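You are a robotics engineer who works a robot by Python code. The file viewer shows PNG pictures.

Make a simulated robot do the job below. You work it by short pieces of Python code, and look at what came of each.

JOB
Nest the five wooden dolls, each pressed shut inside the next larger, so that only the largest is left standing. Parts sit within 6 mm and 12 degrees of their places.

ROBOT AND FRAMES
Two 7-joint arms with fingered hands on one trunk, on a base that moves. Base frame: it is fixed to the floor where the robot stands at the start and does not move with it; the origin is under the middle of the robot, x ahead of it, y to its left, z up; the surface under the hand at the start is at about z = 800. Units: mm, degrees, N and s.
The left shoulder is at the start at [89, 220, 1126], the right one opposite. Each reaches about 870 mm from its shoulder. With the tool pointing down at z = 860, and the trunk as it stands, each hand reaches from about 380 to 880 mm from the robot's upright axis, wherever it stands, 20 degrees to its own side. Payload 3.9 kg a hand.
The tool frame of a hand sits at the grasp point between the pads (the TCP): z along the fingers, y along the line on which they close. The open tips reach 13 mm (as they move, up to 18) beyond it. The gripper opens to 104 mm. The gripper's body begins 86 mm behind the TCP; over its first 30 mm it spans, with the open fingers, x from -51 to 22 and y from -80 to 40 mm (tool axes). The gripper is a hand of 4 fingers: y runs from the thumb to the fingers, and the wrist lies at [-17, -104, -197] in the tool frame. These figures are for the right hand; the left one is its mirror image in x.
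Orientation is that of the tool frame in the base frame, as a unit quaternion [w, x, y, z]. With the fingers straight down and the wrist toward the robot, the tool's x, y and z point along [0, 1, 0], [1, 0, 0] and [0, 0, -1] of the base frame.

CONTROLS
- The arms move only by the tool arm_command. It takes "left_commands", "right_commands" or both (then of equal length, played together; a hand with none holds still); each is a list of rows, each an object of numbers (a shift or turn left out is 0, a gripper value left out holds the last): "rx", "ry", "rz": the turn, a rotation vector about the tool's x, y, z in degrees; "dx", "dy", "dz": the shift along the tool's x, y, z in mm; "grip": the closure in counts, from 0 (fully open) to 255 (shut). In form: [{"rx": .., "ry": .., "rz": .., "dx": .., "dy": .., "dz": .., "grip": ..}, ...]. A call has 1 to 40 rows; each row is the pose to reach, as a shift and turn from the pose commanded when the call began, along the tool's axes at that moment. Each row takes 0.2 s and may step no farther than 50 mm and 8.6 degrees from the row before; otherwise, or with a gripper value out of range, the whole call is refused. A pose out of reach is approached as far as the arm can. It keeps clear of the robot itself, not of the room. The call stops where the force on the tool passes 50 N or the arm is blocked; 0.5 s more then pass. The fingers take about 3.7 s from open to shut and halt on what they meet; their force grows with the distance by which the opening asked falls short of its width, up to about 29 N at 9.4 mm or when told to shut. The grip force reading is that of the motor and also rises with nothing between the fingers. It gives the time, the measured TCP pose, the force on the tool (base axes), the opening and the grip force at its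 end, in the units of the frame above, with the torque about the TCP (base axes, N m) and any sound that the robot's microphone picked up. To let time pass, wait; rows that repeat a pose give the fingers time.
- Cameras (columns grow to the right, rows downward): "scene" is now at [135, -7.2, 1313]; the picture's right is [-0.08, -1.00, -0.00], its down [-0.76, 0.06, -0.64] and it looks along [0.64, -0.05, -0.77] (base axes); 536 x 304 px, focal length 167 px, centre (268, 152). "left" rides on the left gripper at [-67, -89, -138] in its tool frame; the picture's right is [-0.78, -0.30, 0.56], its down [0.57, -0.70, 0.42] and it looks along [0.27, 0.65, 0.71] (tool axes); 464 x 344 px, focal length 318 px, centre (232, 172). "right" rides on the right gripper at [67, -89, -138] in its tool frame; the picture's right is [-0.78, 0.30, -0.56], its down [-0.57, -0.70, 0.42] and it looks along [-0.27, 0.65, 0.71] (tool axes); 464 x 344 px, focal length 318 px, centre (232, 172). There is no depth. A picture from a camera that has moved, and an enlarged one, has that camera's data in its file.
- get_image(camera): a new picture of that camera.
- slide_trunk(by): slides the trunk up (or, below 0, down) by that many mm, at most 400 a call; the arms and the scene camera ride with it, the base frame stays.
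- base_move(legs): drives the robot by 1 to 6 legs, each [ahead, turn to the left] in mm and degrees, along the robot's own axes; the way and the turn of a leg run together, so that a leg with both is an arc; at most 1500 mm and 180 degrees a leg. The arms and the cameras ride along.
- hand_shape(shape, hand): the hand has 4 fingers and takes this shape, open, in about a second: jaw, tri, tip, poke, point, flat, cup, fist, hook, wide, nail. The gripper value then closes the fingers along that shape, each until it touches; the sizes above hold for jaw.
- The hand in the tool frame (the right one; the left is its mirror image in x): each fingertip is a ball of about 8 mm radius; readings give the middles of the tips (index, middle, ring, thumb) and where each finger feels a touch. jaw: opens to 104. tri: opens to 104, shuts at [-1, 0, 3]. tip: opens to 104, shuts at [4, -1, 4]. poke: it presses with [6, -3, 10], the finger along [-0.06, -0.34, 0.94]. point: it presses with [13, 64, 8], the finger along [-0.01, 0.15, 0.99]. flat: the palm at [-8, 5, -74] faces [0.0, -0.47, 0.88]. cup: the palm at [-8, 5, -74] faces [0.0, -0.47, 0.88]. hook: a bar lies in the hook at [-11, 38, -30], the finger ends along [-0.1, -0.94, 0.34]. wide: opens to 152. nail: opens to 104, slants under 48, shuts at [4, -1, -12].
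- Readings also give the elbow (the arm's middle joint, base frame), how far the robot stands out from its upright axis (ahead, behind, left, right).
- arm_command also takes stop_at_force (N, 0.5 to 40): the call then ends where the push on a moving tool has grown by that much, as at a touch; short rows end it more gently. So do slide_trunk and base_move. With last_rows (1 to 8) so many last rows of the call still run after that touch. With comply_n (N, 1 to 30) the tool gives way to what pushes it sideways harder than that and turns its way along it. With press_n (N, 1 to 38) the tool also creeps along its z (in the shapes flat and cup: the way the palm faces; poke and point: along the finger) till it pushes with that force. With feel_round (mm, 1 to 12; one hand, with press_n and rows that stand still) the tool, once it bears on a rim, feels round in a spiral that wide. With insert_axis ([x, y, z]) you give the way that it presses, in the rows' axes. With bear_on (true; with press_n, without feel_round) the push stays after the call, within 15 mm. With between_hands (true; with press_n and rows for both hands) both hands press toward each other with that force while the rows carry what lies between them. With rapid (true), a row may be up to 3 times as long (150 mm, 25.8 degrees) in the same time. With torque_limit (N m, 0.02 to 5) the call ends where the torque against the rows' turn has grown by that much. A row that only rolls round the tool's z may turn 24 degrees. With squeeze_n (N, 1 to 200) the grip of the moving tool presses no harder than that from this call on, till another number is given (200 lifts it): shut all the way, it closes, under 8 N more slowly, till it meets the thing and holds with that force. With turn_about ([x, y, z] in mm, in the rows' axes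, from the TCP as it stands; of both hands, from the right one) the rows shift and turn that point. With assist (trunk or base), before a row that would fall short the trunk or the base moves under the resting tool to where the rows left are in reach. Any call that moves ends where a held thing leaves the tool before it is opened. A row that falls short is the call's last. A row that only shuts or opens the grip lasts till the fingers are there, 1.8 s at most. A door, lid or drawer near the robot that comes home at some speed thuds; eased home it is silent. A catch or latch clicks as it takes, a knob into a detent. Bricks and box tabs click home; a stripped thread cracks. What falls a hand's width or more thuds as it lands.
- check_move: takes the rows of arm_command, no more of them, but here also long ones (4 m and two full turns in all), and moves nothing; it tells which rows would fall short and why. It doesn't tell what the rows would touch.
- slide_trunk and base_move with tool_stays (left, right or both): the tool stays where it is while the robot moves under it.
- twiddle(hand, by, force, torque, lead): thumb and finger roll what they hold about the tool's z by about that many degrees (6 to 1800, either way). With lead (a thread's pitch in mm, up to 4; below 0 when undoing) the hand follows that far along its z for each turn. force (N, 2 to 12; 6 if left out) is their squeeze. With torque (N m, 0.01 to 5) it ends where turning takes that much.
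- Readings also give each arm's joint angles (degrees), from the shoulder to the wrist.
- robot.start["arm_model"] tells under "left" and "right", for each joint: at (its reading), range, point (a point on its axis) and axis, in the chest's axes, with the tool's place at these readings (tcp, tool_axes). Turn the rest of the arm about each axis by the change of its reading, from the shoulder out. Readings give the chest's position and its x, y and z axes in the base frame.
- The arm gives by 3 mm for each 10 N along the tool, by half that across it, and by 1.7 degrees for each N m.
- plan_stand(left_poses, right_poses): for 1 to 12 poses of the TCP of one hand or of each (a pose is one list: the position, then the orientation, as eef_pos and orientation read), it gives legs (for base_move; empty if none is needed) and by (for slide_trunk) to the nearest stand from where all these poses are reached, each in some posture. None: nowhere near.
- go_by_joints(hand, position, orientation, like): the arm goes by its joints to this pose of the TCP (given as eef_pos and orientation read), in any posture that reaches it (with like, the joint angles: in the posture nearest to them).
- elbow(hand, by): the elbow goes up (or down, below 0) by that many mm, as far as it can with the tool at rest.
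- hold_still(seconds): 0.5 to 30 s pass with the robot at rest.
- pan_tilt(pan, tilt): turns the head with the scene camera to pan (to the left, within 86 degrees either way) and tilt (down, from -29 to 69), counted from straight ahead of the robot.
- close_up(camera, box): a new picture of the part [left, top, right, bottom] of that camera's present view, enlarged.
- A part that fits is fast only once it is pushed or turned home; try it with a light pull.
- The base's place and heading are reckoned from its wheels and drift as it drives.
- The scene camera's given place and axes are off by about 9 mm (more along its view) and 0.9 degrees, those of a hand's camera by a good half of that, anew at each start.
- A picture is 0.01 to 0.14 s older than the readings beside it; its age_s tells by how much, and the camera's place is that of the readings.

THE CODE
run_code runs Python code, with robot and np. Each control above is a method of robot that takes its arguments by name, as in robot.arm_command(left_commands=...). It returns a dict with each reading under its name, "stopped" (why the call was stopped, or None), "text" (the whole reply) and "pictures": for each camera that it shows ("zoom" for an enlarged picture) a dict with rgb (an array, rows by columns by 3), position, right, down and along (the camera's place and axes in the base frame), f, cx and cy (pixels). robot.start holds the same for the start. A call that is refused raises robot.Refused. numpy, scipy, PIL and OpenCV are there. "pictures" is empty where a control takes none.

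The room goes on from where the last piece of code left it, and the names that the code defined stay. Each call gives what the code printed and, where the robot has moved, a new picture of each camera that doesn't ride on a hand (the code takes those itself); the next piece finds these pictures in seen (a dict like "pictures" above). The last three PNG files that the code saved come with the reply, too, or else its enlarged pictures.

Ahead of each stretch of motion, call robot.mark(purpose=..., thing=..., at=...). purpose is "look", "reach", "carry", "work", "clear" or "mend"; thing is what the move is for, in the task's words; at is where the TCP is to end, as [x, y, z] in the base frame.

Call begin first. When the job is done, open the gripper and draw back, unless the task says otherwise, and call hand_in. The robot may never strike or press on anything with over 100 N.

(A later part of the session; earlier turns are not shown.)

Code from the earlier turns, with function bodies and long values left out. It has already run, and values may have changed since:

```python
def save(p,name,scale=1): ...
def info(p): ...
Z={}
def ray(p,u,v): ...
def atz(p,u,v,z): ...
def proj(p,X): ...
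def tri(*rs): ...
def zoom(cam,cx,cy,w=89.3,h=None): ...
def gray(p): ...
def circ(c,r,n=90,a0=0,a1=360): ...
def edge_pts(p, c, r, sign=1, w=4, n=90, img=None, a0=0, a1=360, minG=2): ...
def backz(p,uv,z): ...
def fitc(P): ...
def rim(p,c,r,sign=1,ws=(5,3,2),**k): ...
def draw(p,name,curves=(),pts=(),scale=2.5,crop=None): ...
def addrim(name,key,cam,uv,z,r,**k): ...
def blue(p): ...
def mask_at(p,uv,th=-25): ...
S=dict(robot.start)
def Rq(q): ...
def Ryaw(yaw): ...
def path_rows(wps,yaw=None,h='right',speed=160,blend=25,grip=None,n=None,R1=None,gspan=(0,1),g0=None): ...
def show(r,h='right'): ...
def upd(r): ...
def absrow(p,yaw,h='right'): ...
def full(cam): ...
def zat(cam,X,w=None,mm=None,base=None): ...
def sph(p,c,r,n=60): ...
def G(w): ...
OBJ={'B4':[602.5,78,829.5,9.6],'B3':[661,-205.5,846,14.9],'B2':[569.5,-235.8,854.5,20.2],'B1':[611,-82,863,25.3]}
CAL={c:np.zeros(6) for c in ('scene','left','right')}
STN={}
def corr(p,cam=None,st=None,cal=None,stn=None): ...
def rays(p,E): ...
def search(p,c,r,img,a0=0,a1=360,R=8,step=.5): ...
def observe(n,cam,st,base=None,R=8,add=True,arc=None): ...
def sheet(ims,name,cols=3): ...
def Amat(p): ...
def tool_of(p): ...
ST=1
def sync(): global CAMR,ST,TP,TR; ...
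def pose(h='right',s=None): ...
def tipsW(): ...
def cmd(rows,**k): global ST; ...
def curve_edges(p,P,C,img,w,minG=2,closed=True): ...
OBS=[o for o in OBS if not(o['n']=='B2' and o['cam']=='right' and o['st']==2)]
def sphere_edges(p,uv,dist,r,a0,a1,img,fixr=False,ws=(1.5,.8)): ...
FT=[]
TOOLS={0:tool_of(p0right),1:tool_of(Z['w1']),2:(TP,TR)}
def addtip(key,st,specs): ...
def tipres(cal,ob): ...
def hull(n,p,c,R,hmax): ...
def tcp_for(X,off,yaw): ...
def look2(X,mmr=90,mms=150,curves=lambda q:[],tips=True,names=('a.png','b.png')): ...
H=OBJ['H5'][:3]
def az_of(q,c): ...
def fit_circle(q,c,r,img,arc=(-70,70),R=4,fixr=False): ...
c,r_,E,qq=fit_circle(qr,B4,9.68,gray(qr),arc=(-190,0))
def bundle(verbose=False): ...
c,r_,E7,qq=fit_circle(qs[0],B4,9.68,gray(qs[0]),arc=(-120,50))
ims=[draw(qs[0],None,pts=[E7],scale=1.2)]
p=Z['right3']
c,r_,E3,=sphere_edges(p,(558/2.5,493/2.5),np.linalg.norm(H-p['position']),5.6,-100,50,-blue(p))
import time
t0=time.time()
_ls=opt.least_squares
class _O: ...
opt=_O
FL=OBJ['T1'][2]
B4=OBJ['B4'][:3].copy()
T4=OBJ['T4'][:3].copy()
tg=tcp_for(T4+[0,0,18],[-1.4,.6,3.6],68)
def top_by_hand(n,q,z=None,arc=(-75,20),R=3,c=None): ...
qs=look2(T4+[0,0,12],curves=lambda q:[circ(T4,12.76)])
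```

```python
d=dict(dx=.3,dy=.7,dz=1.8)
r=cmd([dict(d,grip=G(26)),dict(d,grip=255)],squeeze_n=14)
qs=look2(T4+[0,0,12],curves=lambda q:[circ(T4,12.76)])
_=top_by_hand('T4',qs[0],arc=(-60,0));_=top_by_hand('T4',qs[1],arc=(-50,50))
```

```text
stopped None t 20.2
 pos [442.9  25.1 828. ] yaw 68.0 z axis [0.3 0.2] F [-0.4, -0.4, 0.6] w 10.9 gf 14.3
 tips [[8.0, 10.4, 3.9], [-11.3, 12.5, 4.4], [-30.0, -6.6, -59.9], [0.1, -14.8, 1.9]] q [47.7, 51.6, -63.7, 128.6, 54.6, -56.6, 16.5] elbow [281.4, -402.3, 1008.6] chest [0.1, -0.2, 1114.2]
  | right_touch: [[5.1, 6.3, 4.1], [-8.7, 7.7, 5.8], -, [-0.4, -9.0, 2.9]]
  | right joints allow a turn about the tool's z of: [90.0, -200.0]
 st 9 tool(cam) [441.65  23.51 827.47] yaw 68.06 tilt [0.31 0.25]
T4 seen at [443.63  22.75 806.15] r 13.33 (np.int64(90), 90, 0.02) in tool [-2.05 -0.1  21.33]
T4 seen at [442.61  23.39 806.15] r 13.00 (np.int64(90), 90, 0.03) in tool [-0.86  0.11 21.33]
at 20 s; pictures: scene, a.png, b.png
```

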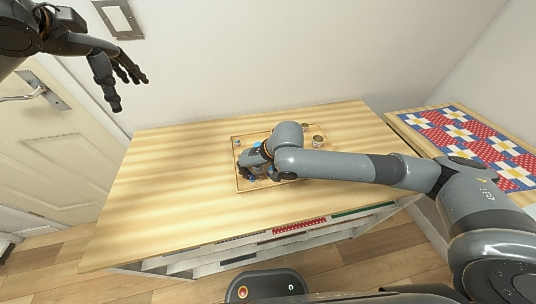

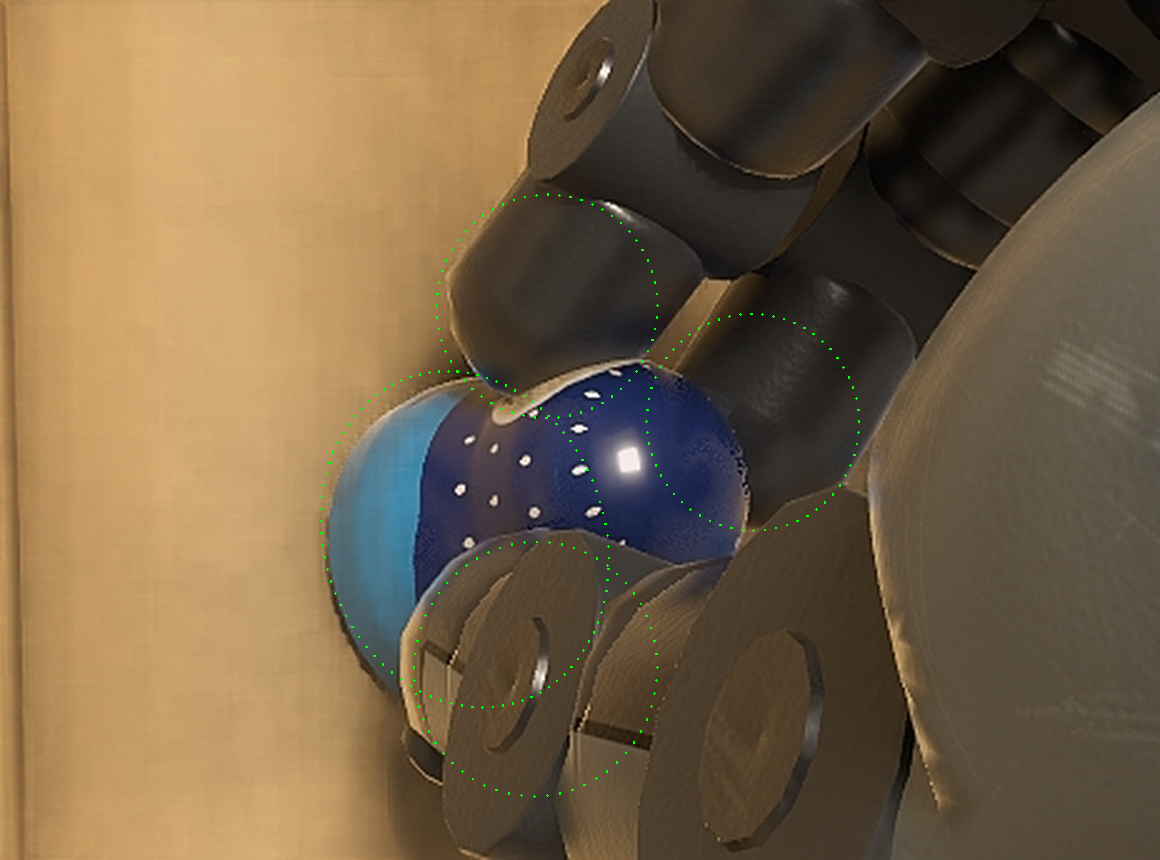

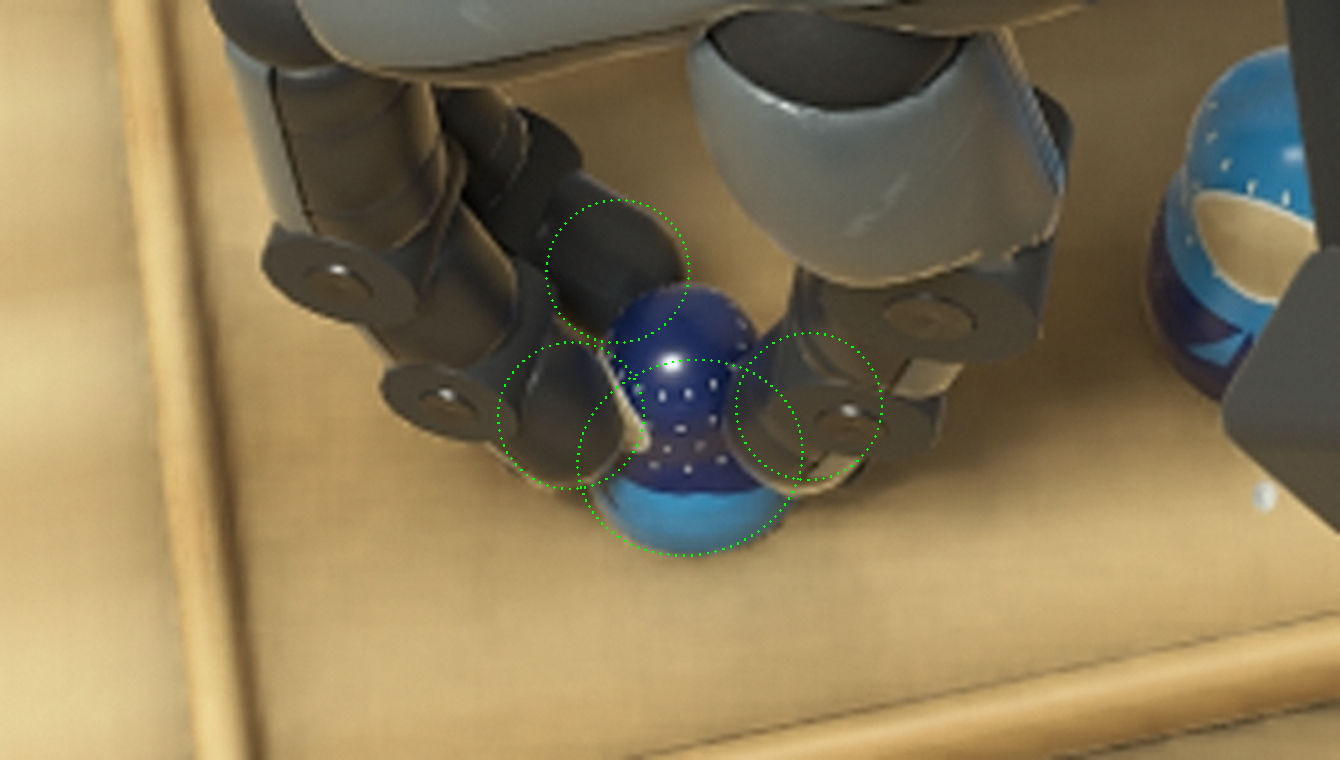

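```python
OFF=np.array([-1.0,.1,21.3])
tg=tcp_for([B4[0],B4[1],839],OFF,75);print(tg)
robot.mark(purpose='carry',thing='top of the second smallest doll',at=[float(tg[0]),float(tg[1]),846.0])
r=cmd(path_rows([[TP[0],TP[1],890],[550,78,897],[tg[0],tg[1],892],tg],yaw=75,speed=160,blend=35))
def fitfix(q,E,z,r,c0):
    P=backz(q,E,z);s=_ls(lambda x:np.linalg.norm(P[:,:2]-x,axis=1)-r,np.array(c0[:2],float),loss='cauchy',f_scale=.2);return np.r_[s.x,z]
qs=look2(B4+[0,0,10],curves=lambda q:[circ(B4,9.73),circ(TP+TR.apply(OFF),12.76)],tips=False)
```

```text
[605.74  78.39 860.3 ]
stopped stopped in row 4 (right hand): the held thing left the tool; the commanded pose is now the measured one t 21.3
 pos [454.5  31.1 881.1] yaw 69.5 z axis [-0.3  0.2] F [0.3, 0.1, 0.2] w 0.3 gf 1.9
 tips [[6.7, 5.9, 3.6], [-10.9, 5.2, 3.8], [-29.4, -7.4, -55.4], [-0.1, -8.8, 3.8]] q [54.8, 52.1, -59.5, 128.4, 65.3, -60.1, 15.1] elbow [302.2, -398.1, 1041.6] chest [0.6, 0.2, 1114.5]
  | right joints allow a turn about the tool's z of: [140.0, -190.0]
  | stopped in row 4 (right hand): the held thing left the tool; the commanded pose is now the measured one
 st 10 tool(cam) [453.23  31.03 881.31] yaw 69.55 tilt [-0.27  0.23]
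at 21 s; pictures: scene, a.png, b.png
```

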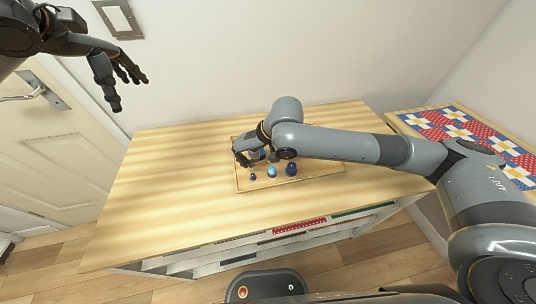

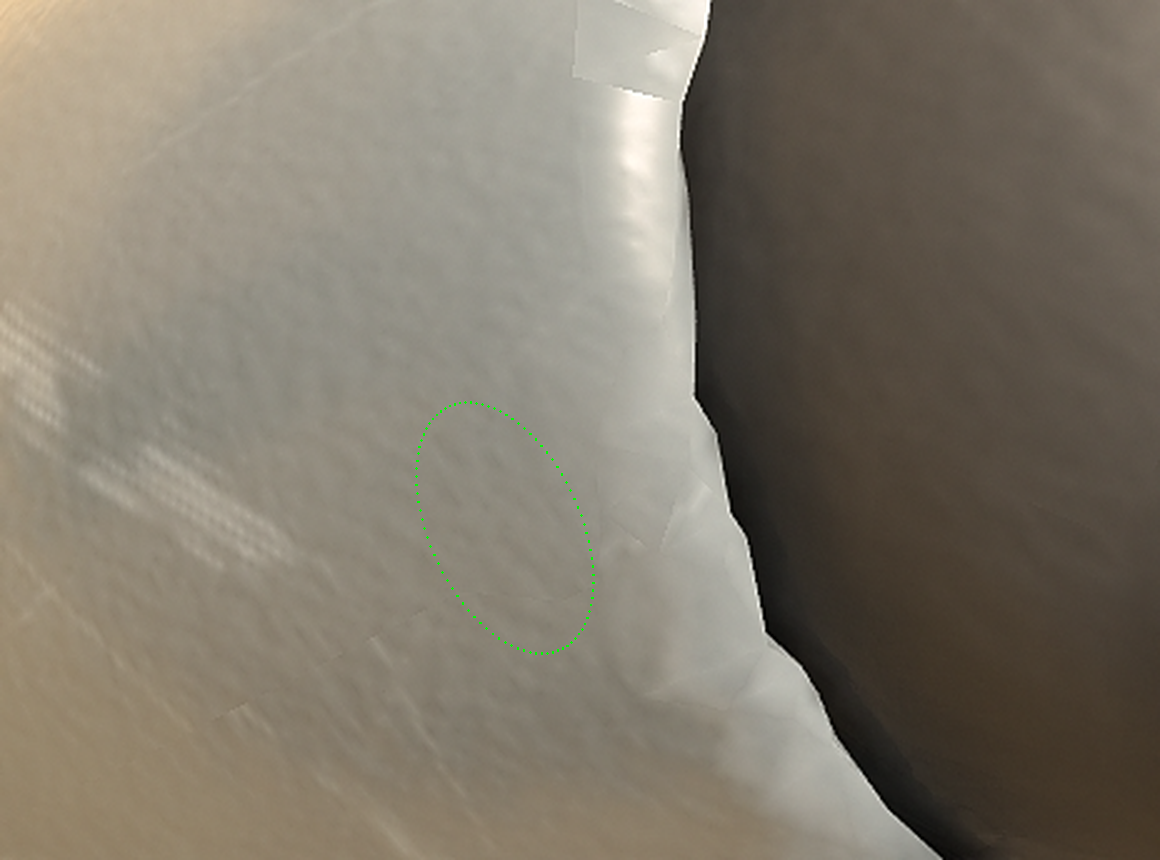

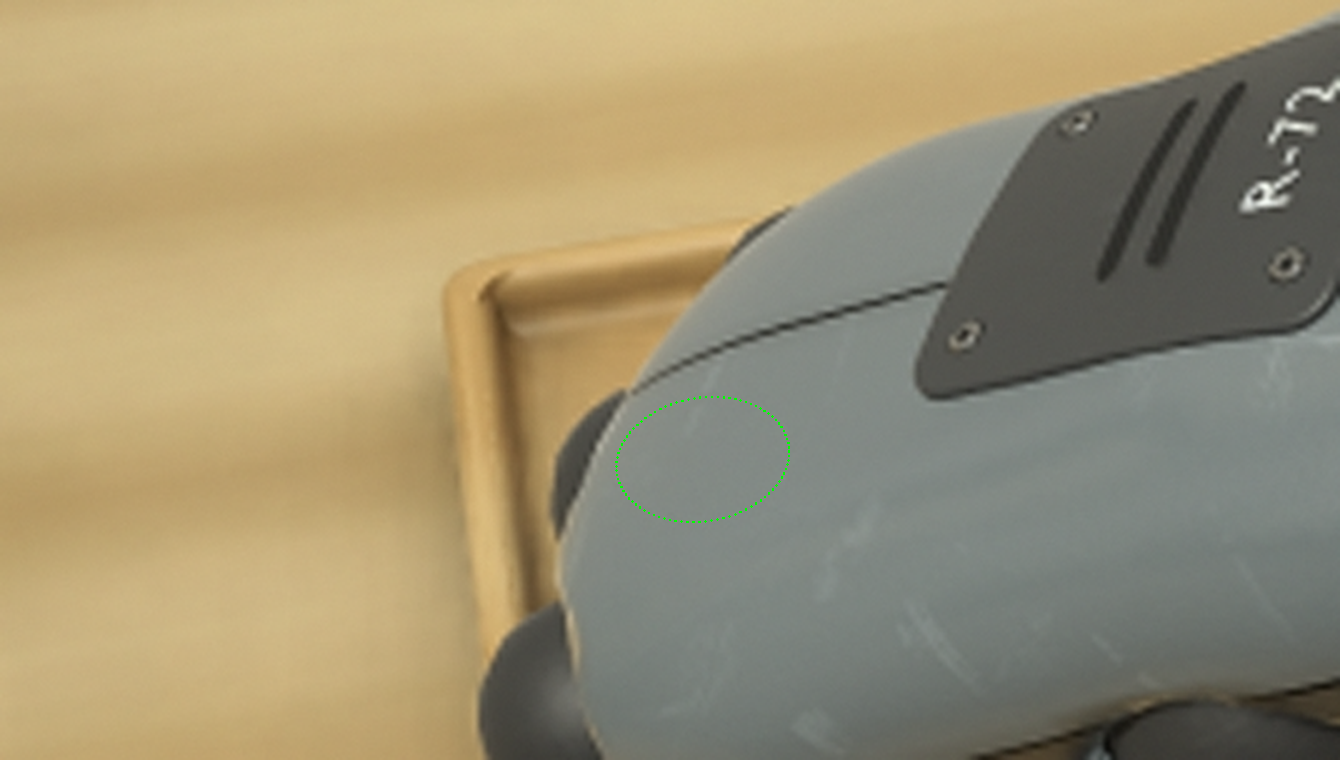

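```python
qs=look2(T4+[0,0,12],mmr=140,curves=lambda q:[circ(T4,12.76)])
_=top_by_hand('T4',qs[1],arc=(-70,70),R=10)
```

```text
T4 seen at [445.12  21.5  806.15] r 12.52 (np.int64(90), 90, 0.03) in tool [  3.84 -11.92  75.16]
at 21 s; pictures: a.png, b.png
```

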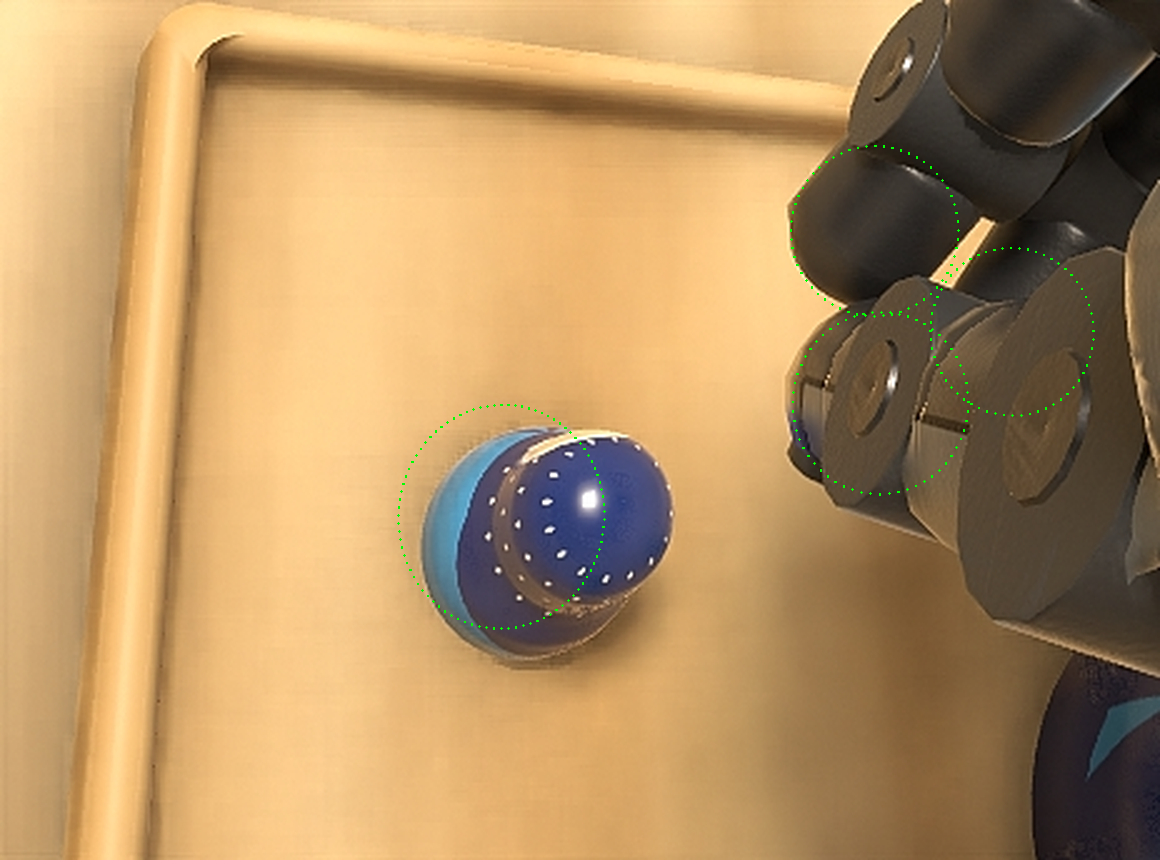

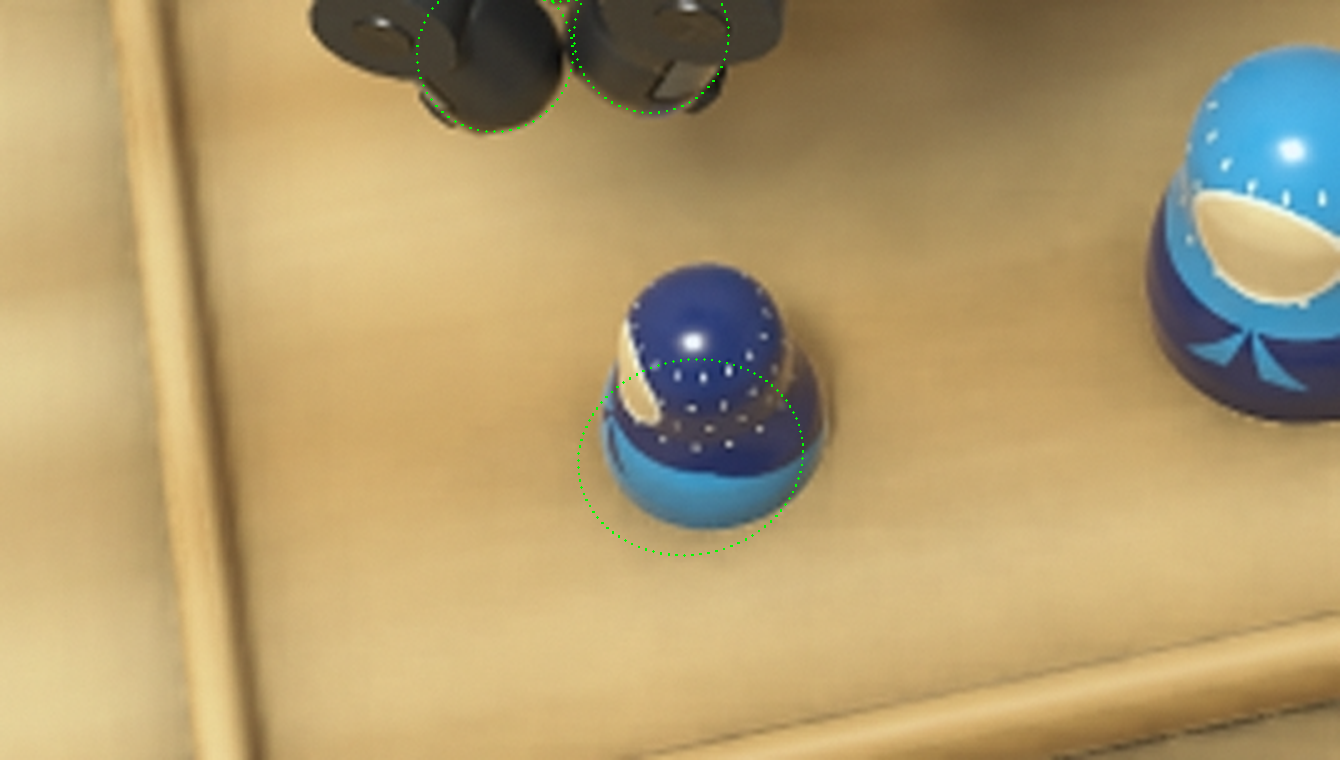

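```python
def rowfit(q,c,uv,sc):
    E=np.array(uv,float)/sc
    s=_ls(lambda x:np.linalg.norm(backz(q,E,FL+x[0])[:,:2]-c[:2],axis=1)-x[1],[20,10])
    P=backz(q,E,FL+s.x[0])[:,:2]-c[:2];a=np.unwrap(np.arctan2(P[:,1],P[:,0]))
    st=np.sign(a[1]-a[0])*2*np.pi/18
    def f(x):
        aa=x[2]+st*np.arange(len(E));return (proj(q,np.c_[c[0]+x[1]*np.cos(aa),c[1]+x[1]*np.sin(aa),np.full(len(E),FL+x[0])])-E).ravel()
    s2=_ls(f,[s.x[0],s.x[1],a[0]])
    return s.x,np.degrees(np.diff(a)).round(1),s2.x[:2],np.abs(s2.fun).max().round(1)
q=corr(Z['right8'],'right',8);c=np.array([442.15,24.15])
for uv in ([(590,359),(567,384),(555,419),(556,461),(571,502),(597,536),(630,556),(666,561),(697,549)],
           [(511,402),(503,452),(513,503),(539,550),(577,584),(621,599)],
           [(474,438),(475,491),(493,542),(526,584),(570,610)],
           [(451,427),(443,478),(452,532),(479,580),(519,615),(565,630)]):
    print(rowfit(q,c,uv,2.5))
for n in ('T1',):
    o=[o for o in OBS if o['n']==n and o['cam']=='right' and o['st']==2][0];save(o['p'],'a.png',3)
o=[o for o in OBS if o['n']=='T4' and o['cam']=='right' and o['st']==2][0];save(o['p'],'b.png',3)
```

```text
(array([23.55,  7.4 ]), array([22.4, 22.1, 22.7, 22.4, 22.3, 22. , 23.1, 22.6]), array([24.64,  7.81]), np.float64(3.9))
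(array([19.86,  9.12]), array([23.4, 22.1, 22.6, 22.7, 23. ]), array([21.38,  9.95]), np.float64(1.8))
(array([16.27,  9.42]), array([22.9, 22.3, 22.5, 23.4]), array([17.9 , 10.36]), np.float64(1.1))
(array([12.67,  9.69]), array([22.9, 22.6, 22.4, 22.9, 23. ]), array([14.4 , 10.58]), np.float64(2.0))
at 21 s; pictures: a.png, b.png
```

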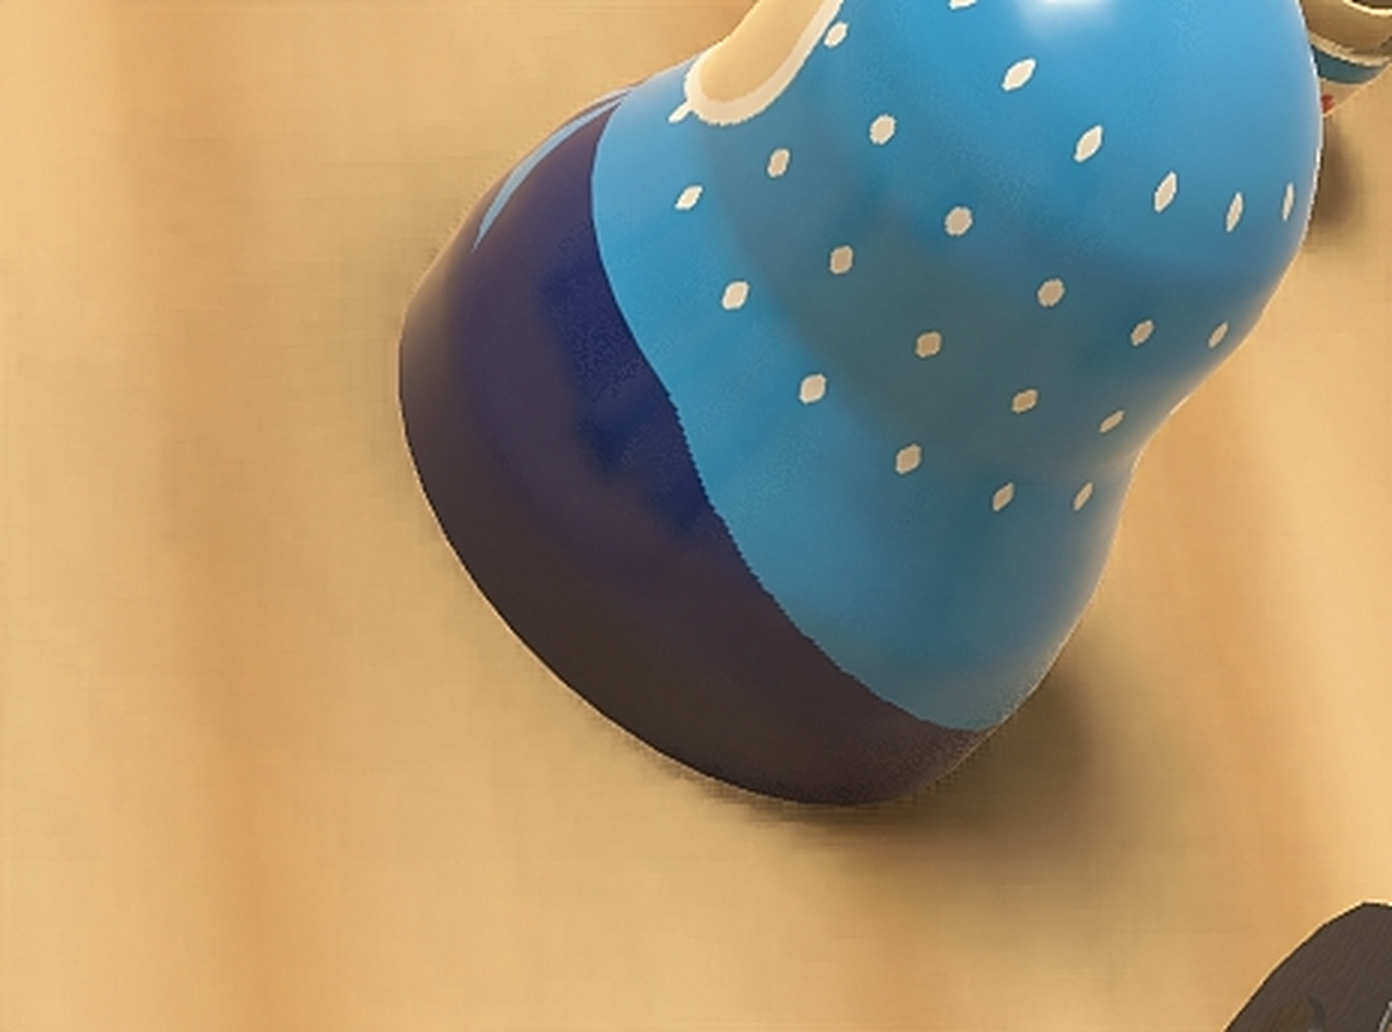

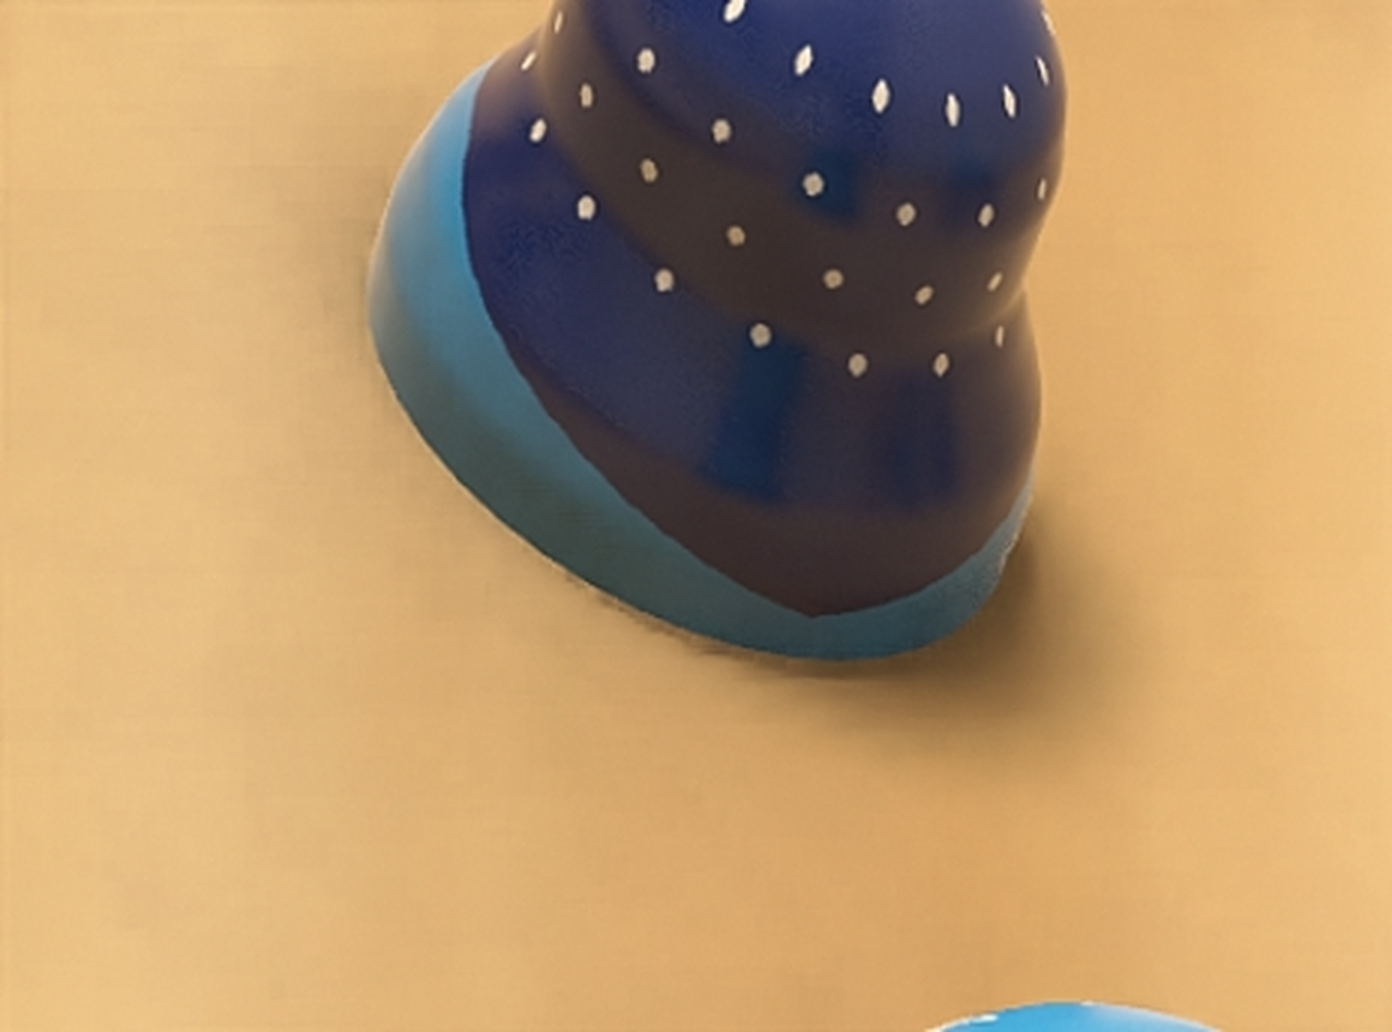

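```python
c,r_,E=top_by_hand('T4',qs[1],arc=(-60,60),R=10);T4=fitfix(qs[1],E,FL,12.65,c);print(T4)
tg=tcp_for(T4+[0,0,14.3],[-1.4,.3,3.5],69);print(tg)
robot.mark(purpose='mend',thing='top of the second smallest doll',at=[float(v) for v in tg])
rows=path_rows([[tg[0],tg[1],858]],yaw=69,grip=G(33),n=6)
last=rows[-1]
for s in (.15,.45,.75,.93,1): 
    d=TR.inv().apply(np.array([tg[0],tg[1],858+(tg[2]+.5-858)*s])-TP);rows.append(dict(last,dx=float(d[0]),dy=float(d[1]),dz=float(d[2])))
r=cmd(rows,squeeze_n=4)
qs=look2(T4+[0,0,12],curves=lambda q:[circ(T4,12.76)])
print('in tool',TR.inv().apply(T4+[0,0,14.3]-TP));_=top_by_hand('T4',qs[0],c=T4,arc=(-75,5))
```

```text
T4 seen at [445.26  21.5  806.15] r 12.65 (np.int64(90), 90, 0.03) in tool [  3.7  -11.88  75.15]
[445.26  21.5  806.15]
[443.84  21.72 823.95]
stopped None t 24.0
 pos [446.3  21.3 825.7] yaw 69.0 z axis [-0.1 -0.1] F [-0.1, -0.2, 0.6] w 31.3 gf 0.0
 tips [[8.7, 25.2, 3.4], [-10.9, 25.5, 4.1], [-29.8, -7.2, -53.4], [0.4, -24.6, 3.2]] q [48.7, 52.1, -64.0, 127.6, 57.0, -55.8, 14.4] elbow [283.5, -403.8, 1015.7] chest [0.1, -0.2, 1114.5]
  | right joints allow a turn about the tool's z of: [90.0, -200.0]
 st 11 tool(cam) [444.83  21.01 825.06] yaw 69.07 tilt [-0.18 -0.04]
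in tool [-0.24  0.61  4.61]
T4 seen at [444.98  20.89 806.15] r 12.38 (np.int64(90), 90, 0.02) in tool [-0.23 -0.03 18.91]
at 24 s; pictures: scene, a.png, b.png
```

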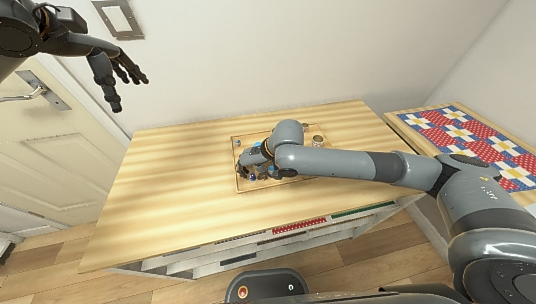

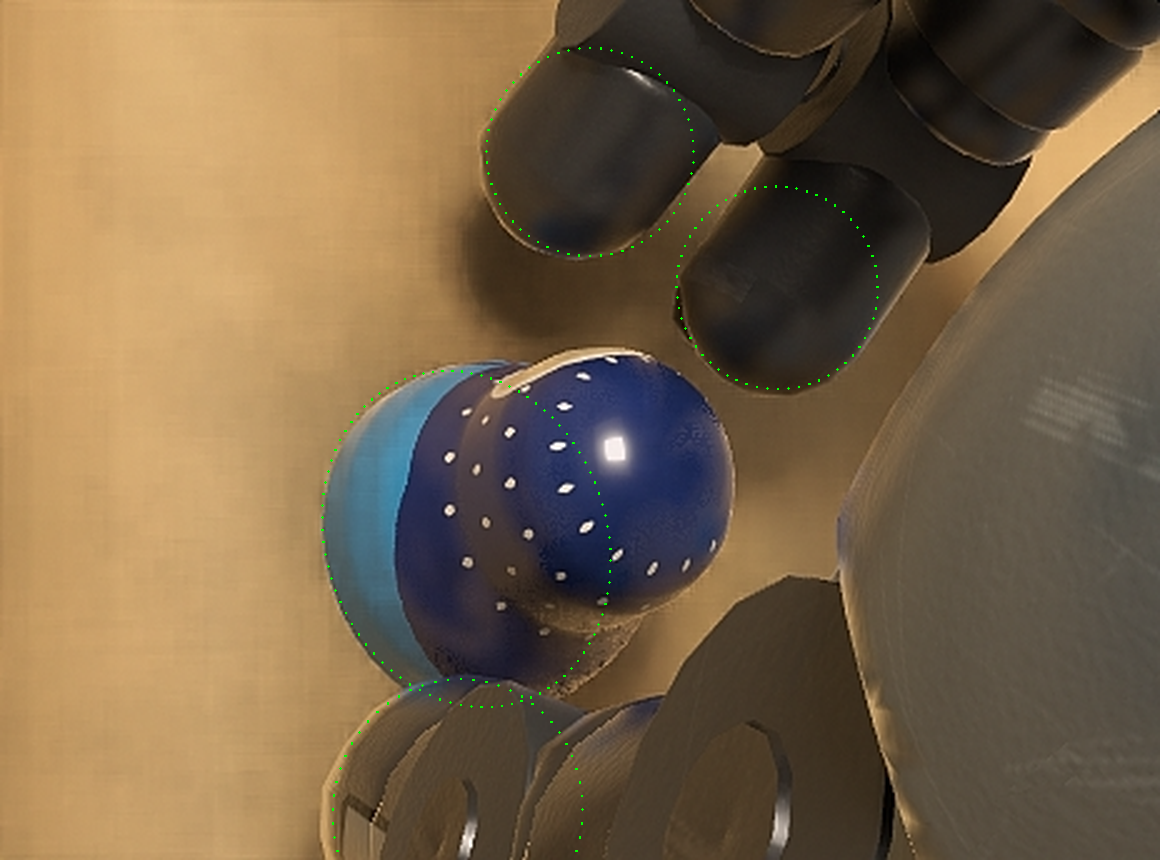

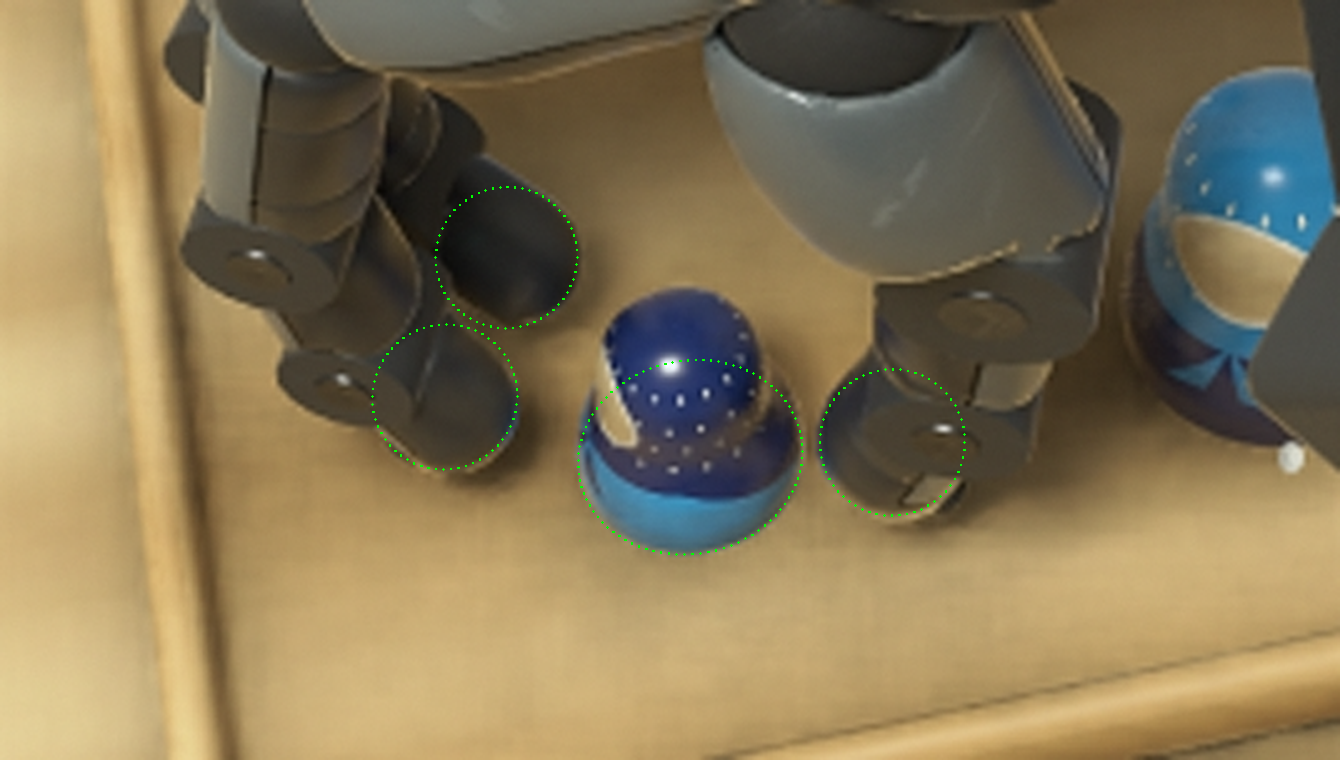

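```python
d=dict(dx=1.1,dy=0,dz=1.1)
r=cmd([dict(d,grip=G(26)),dict(d,grip=255)],squeeze_n=4)
qs=look2(T4+[0,0,12],curves=lambda q:[circ(T4,12.76)])
c,r_,E=top_by_hand('T4',qs[0],arc=(-60,-5),c=T4);print(TR.inv().apply(fitfix(qs[0],E,FL,12.8,c)-TP))
```

```text
stopped None t 25.8
 pos [444.7  22.6 823.3] yaw 69.0 z axis [-0.1 -0.1] F [-0.2, -0.5, 0.1] w 11.0 gf 4.0
 tips [[8.1, 9.9, 3.8], [-11.4, 14.1, 4.3], [-30.5, -7.0, -58.9], [0.1, -15.3, 3.0]] q [48.5, 51.8, -64.2, 127.6, 56.5, -55.8, 14.6] elbow [283.8, -403.6, 1011.7] chest [0.1, -0.2, 1114.5]
  | right_touch: [[3.0, 5.3, 4.8], [-7.0, 8.6, 7.4], -, [-1.1, -9.6, 4.0]]
  | right joints allow a turn about the tool's z of: [90.0, -200.0]
 st 12 tool(cam) [444.99  21.13 823.87] yaw 69.23 tilt [-0.17 -0.05]
T4 seen at [447.72  19.13 806.15] r 12.81 (np.int64(90), 90, 0.01) in tool [-3.31 -0.87 17.71]
[-3.3  -0.87 17.71]
at 26 s; pictures: scene, a.png, b.png
```

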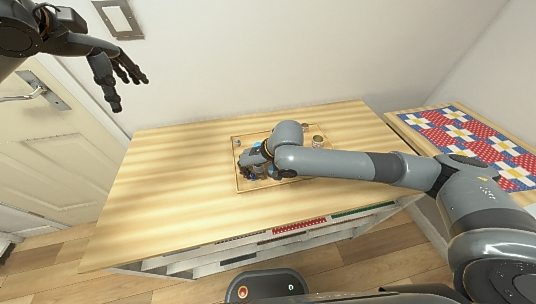

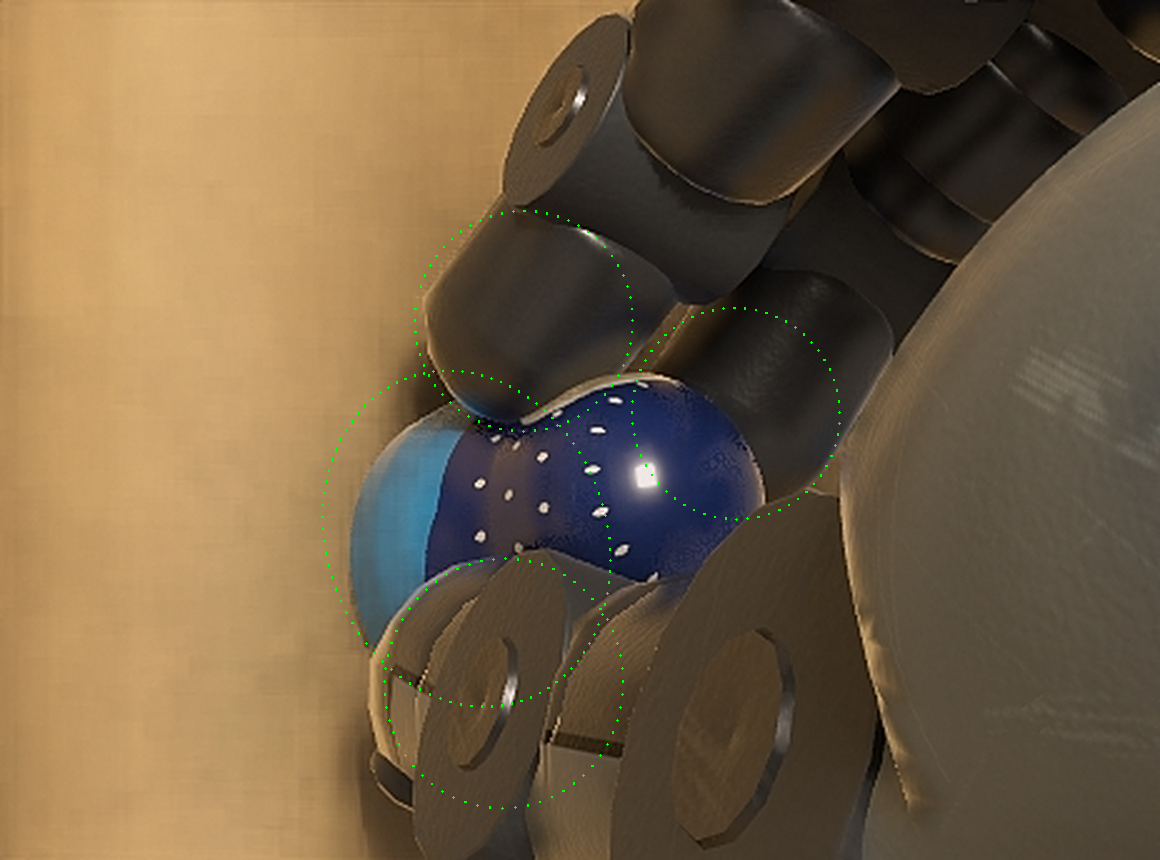

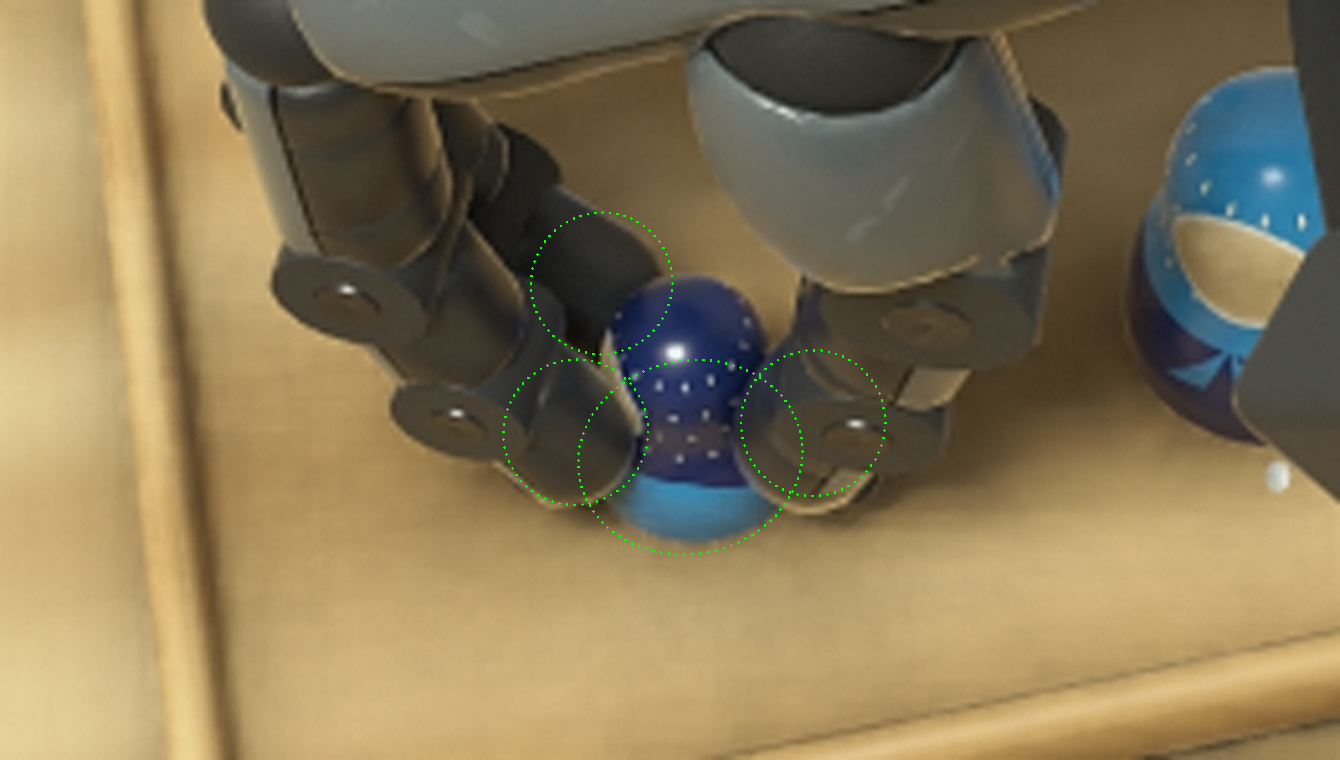

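```python
def inhand():
    p=dict(zoom('right',225,235,150));p['cam']='right';p['st']=ST;p['S']=dict(S);return p
h0=inhand()
robot.mark(purpose='carry',thing='top of the second smallest doll',at=[604,79,843])
r=cmd([dict(dz=-2),dict(dz=-6),dict(dz=-8)])
h1=inhand()
qs=look2(T4+[0,0,18],curves=lambda q:[circ(T4,12.76)],tips=False)
h2=inhand()
sheet([draw(h,None,scale=1.4) for h in (h0,h1,h2)],'a.png')
```

```text
stopped None t 26.7
 pos [442.9  22.5 831.9] yaw 69.0 z axis [-0.1  0. ] F [-1.0, 0.2, -1.2] w 11.0 gf 3.7
 tips [[8.1, 9.9, 3.8], [-11.2, 12.9, 4.6], [-29.7, -6.0, -61.7], [0.1, -15.3, 3.0]] q [49.1, 52.3, -63.5, 128.5, 57.4, -56.5, 14.9] elbow [281.9, -404.3, 1016.0] chest [0.1, -0.3, 1114.5]
  | right_touch: [[3.5, 6.3, 4.8], [-7.1, 9.3, 6.2], -, [-1.1, -9.3, 3.6]]
  | right joints allow a turn about the tool's z of: [90.0, -200.0]
 st 13 tool(cam) [443.28  22.02 832.79] yaw 69.16 tilt [ 0.   -0.01]
at 27 s; pictures: scene, b.png, a.png
```

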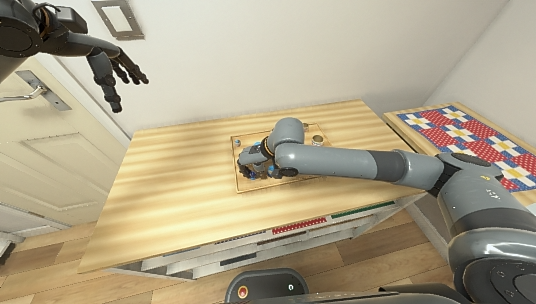

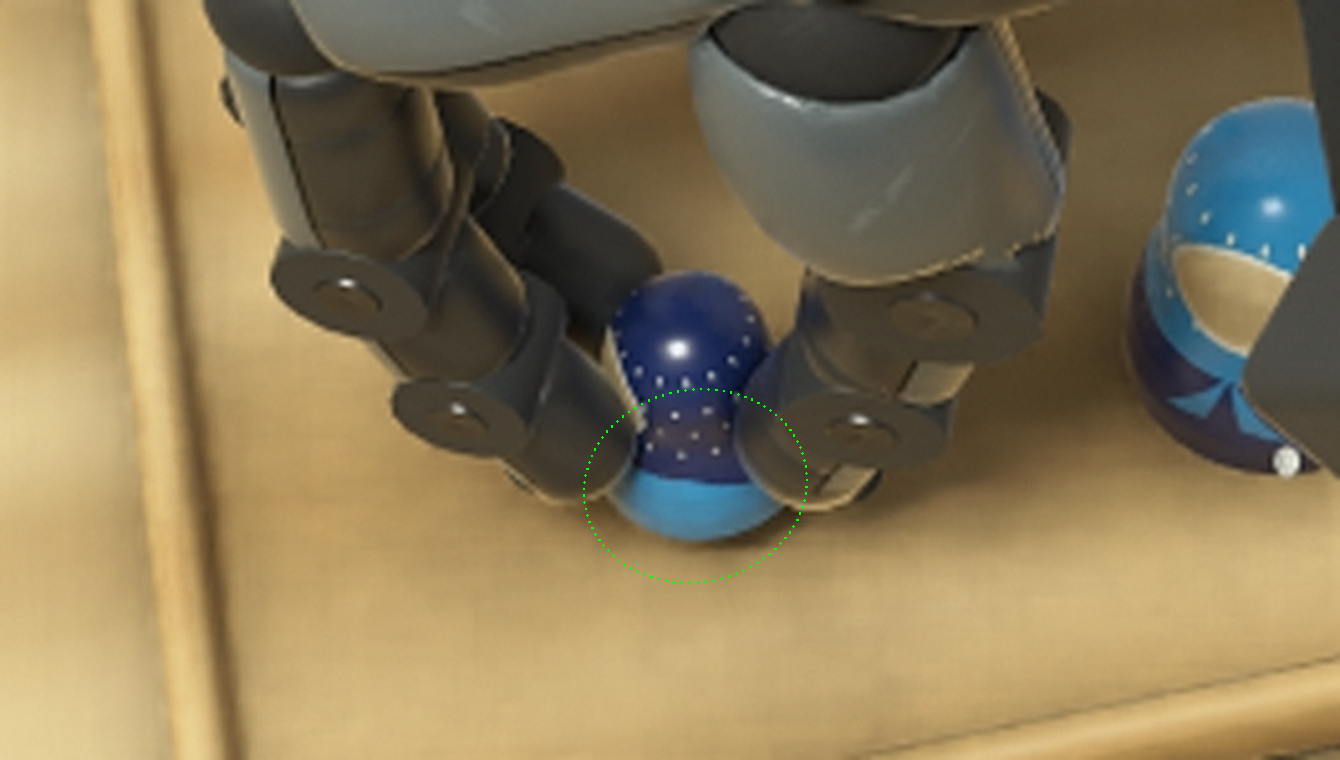

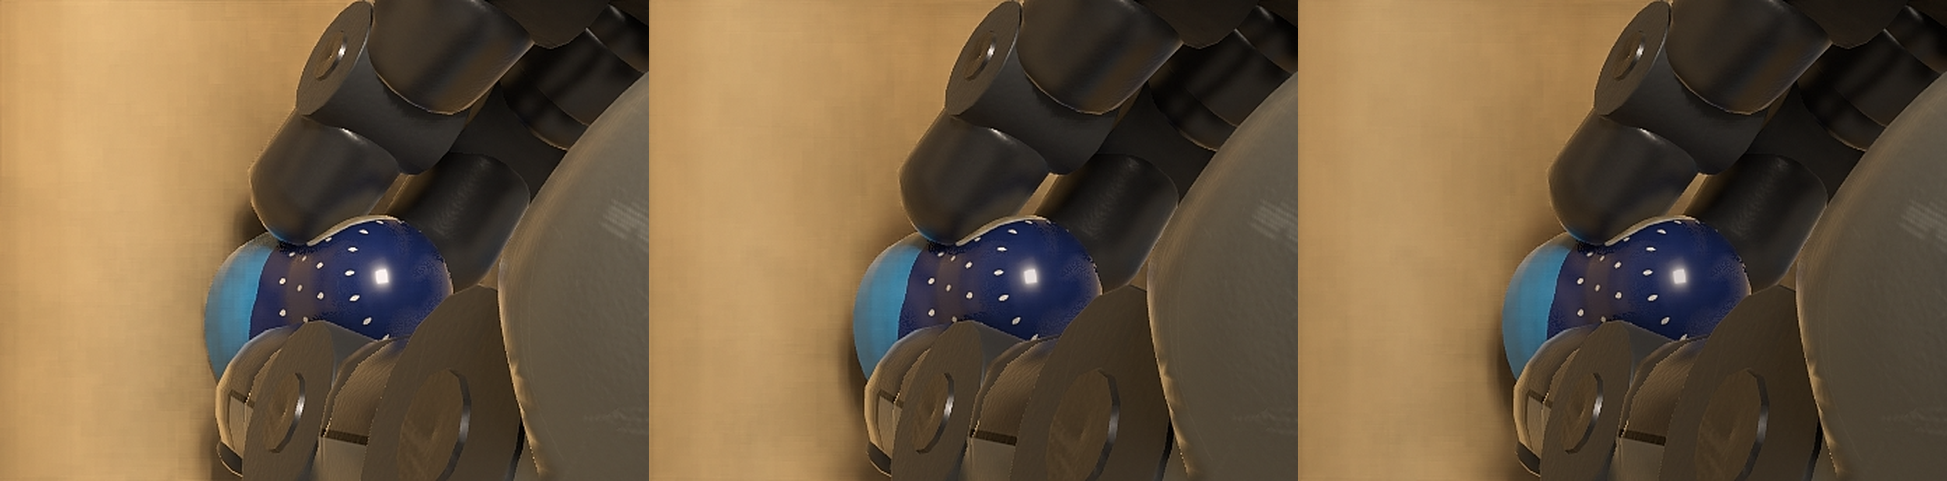

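```python
OFF=np.array([-2.8,-.7,17.7])
tg=tcp_for([B4[0],B4[1],840],OFF,75);print(tg)
r=cmd(path_rows([[TP[0]+5,TP[1]+10,880],[540,80,885],[tg[0],tg[1],882],tg],yaw=75,speed=140,blend=35))
qs=look2(B4+[0,0,10],curves=lambda q:[circ(B4,9.73),circ(TP+TR.apply(OFF),12.76)],tips=False)
```

```text
[604.21  79.63 857.7 ]
stopped None t 29.6
 pos [605.2  79.5 855.9] yaw 74.6 z axis [-0.4 -0.1] F [0.2, -0.7, -0.6] w 11.0 gf 3.9
 tips [[8.1, 9.9, 3.8], [-11.2, 12.9, 4.6], [-29.7, -6.0, -61.7], [0.1, -15.3, 3.0]] q [67.0, 30.6, -60.8, 85.1, 80.6, -58.4, -13.6] elbow [357.4, -288.7, 1043.6] chest [0.1, -0.3, 1113.7]
  | right_touch: [[3.0, 6.1, 5.6], [-6.4, 8.8, 6.4], -, [-0.7, -8.8, 3.8]]
  | right joints allow a turn about the tool's z of: [160.0, -50.0]
 st 14 tool(cam) [602.63  79.02 856.01] yaw 74.79 tilt [-0.2  -0.07]
at 30 s; pictures: scene, a.png, b.png
```

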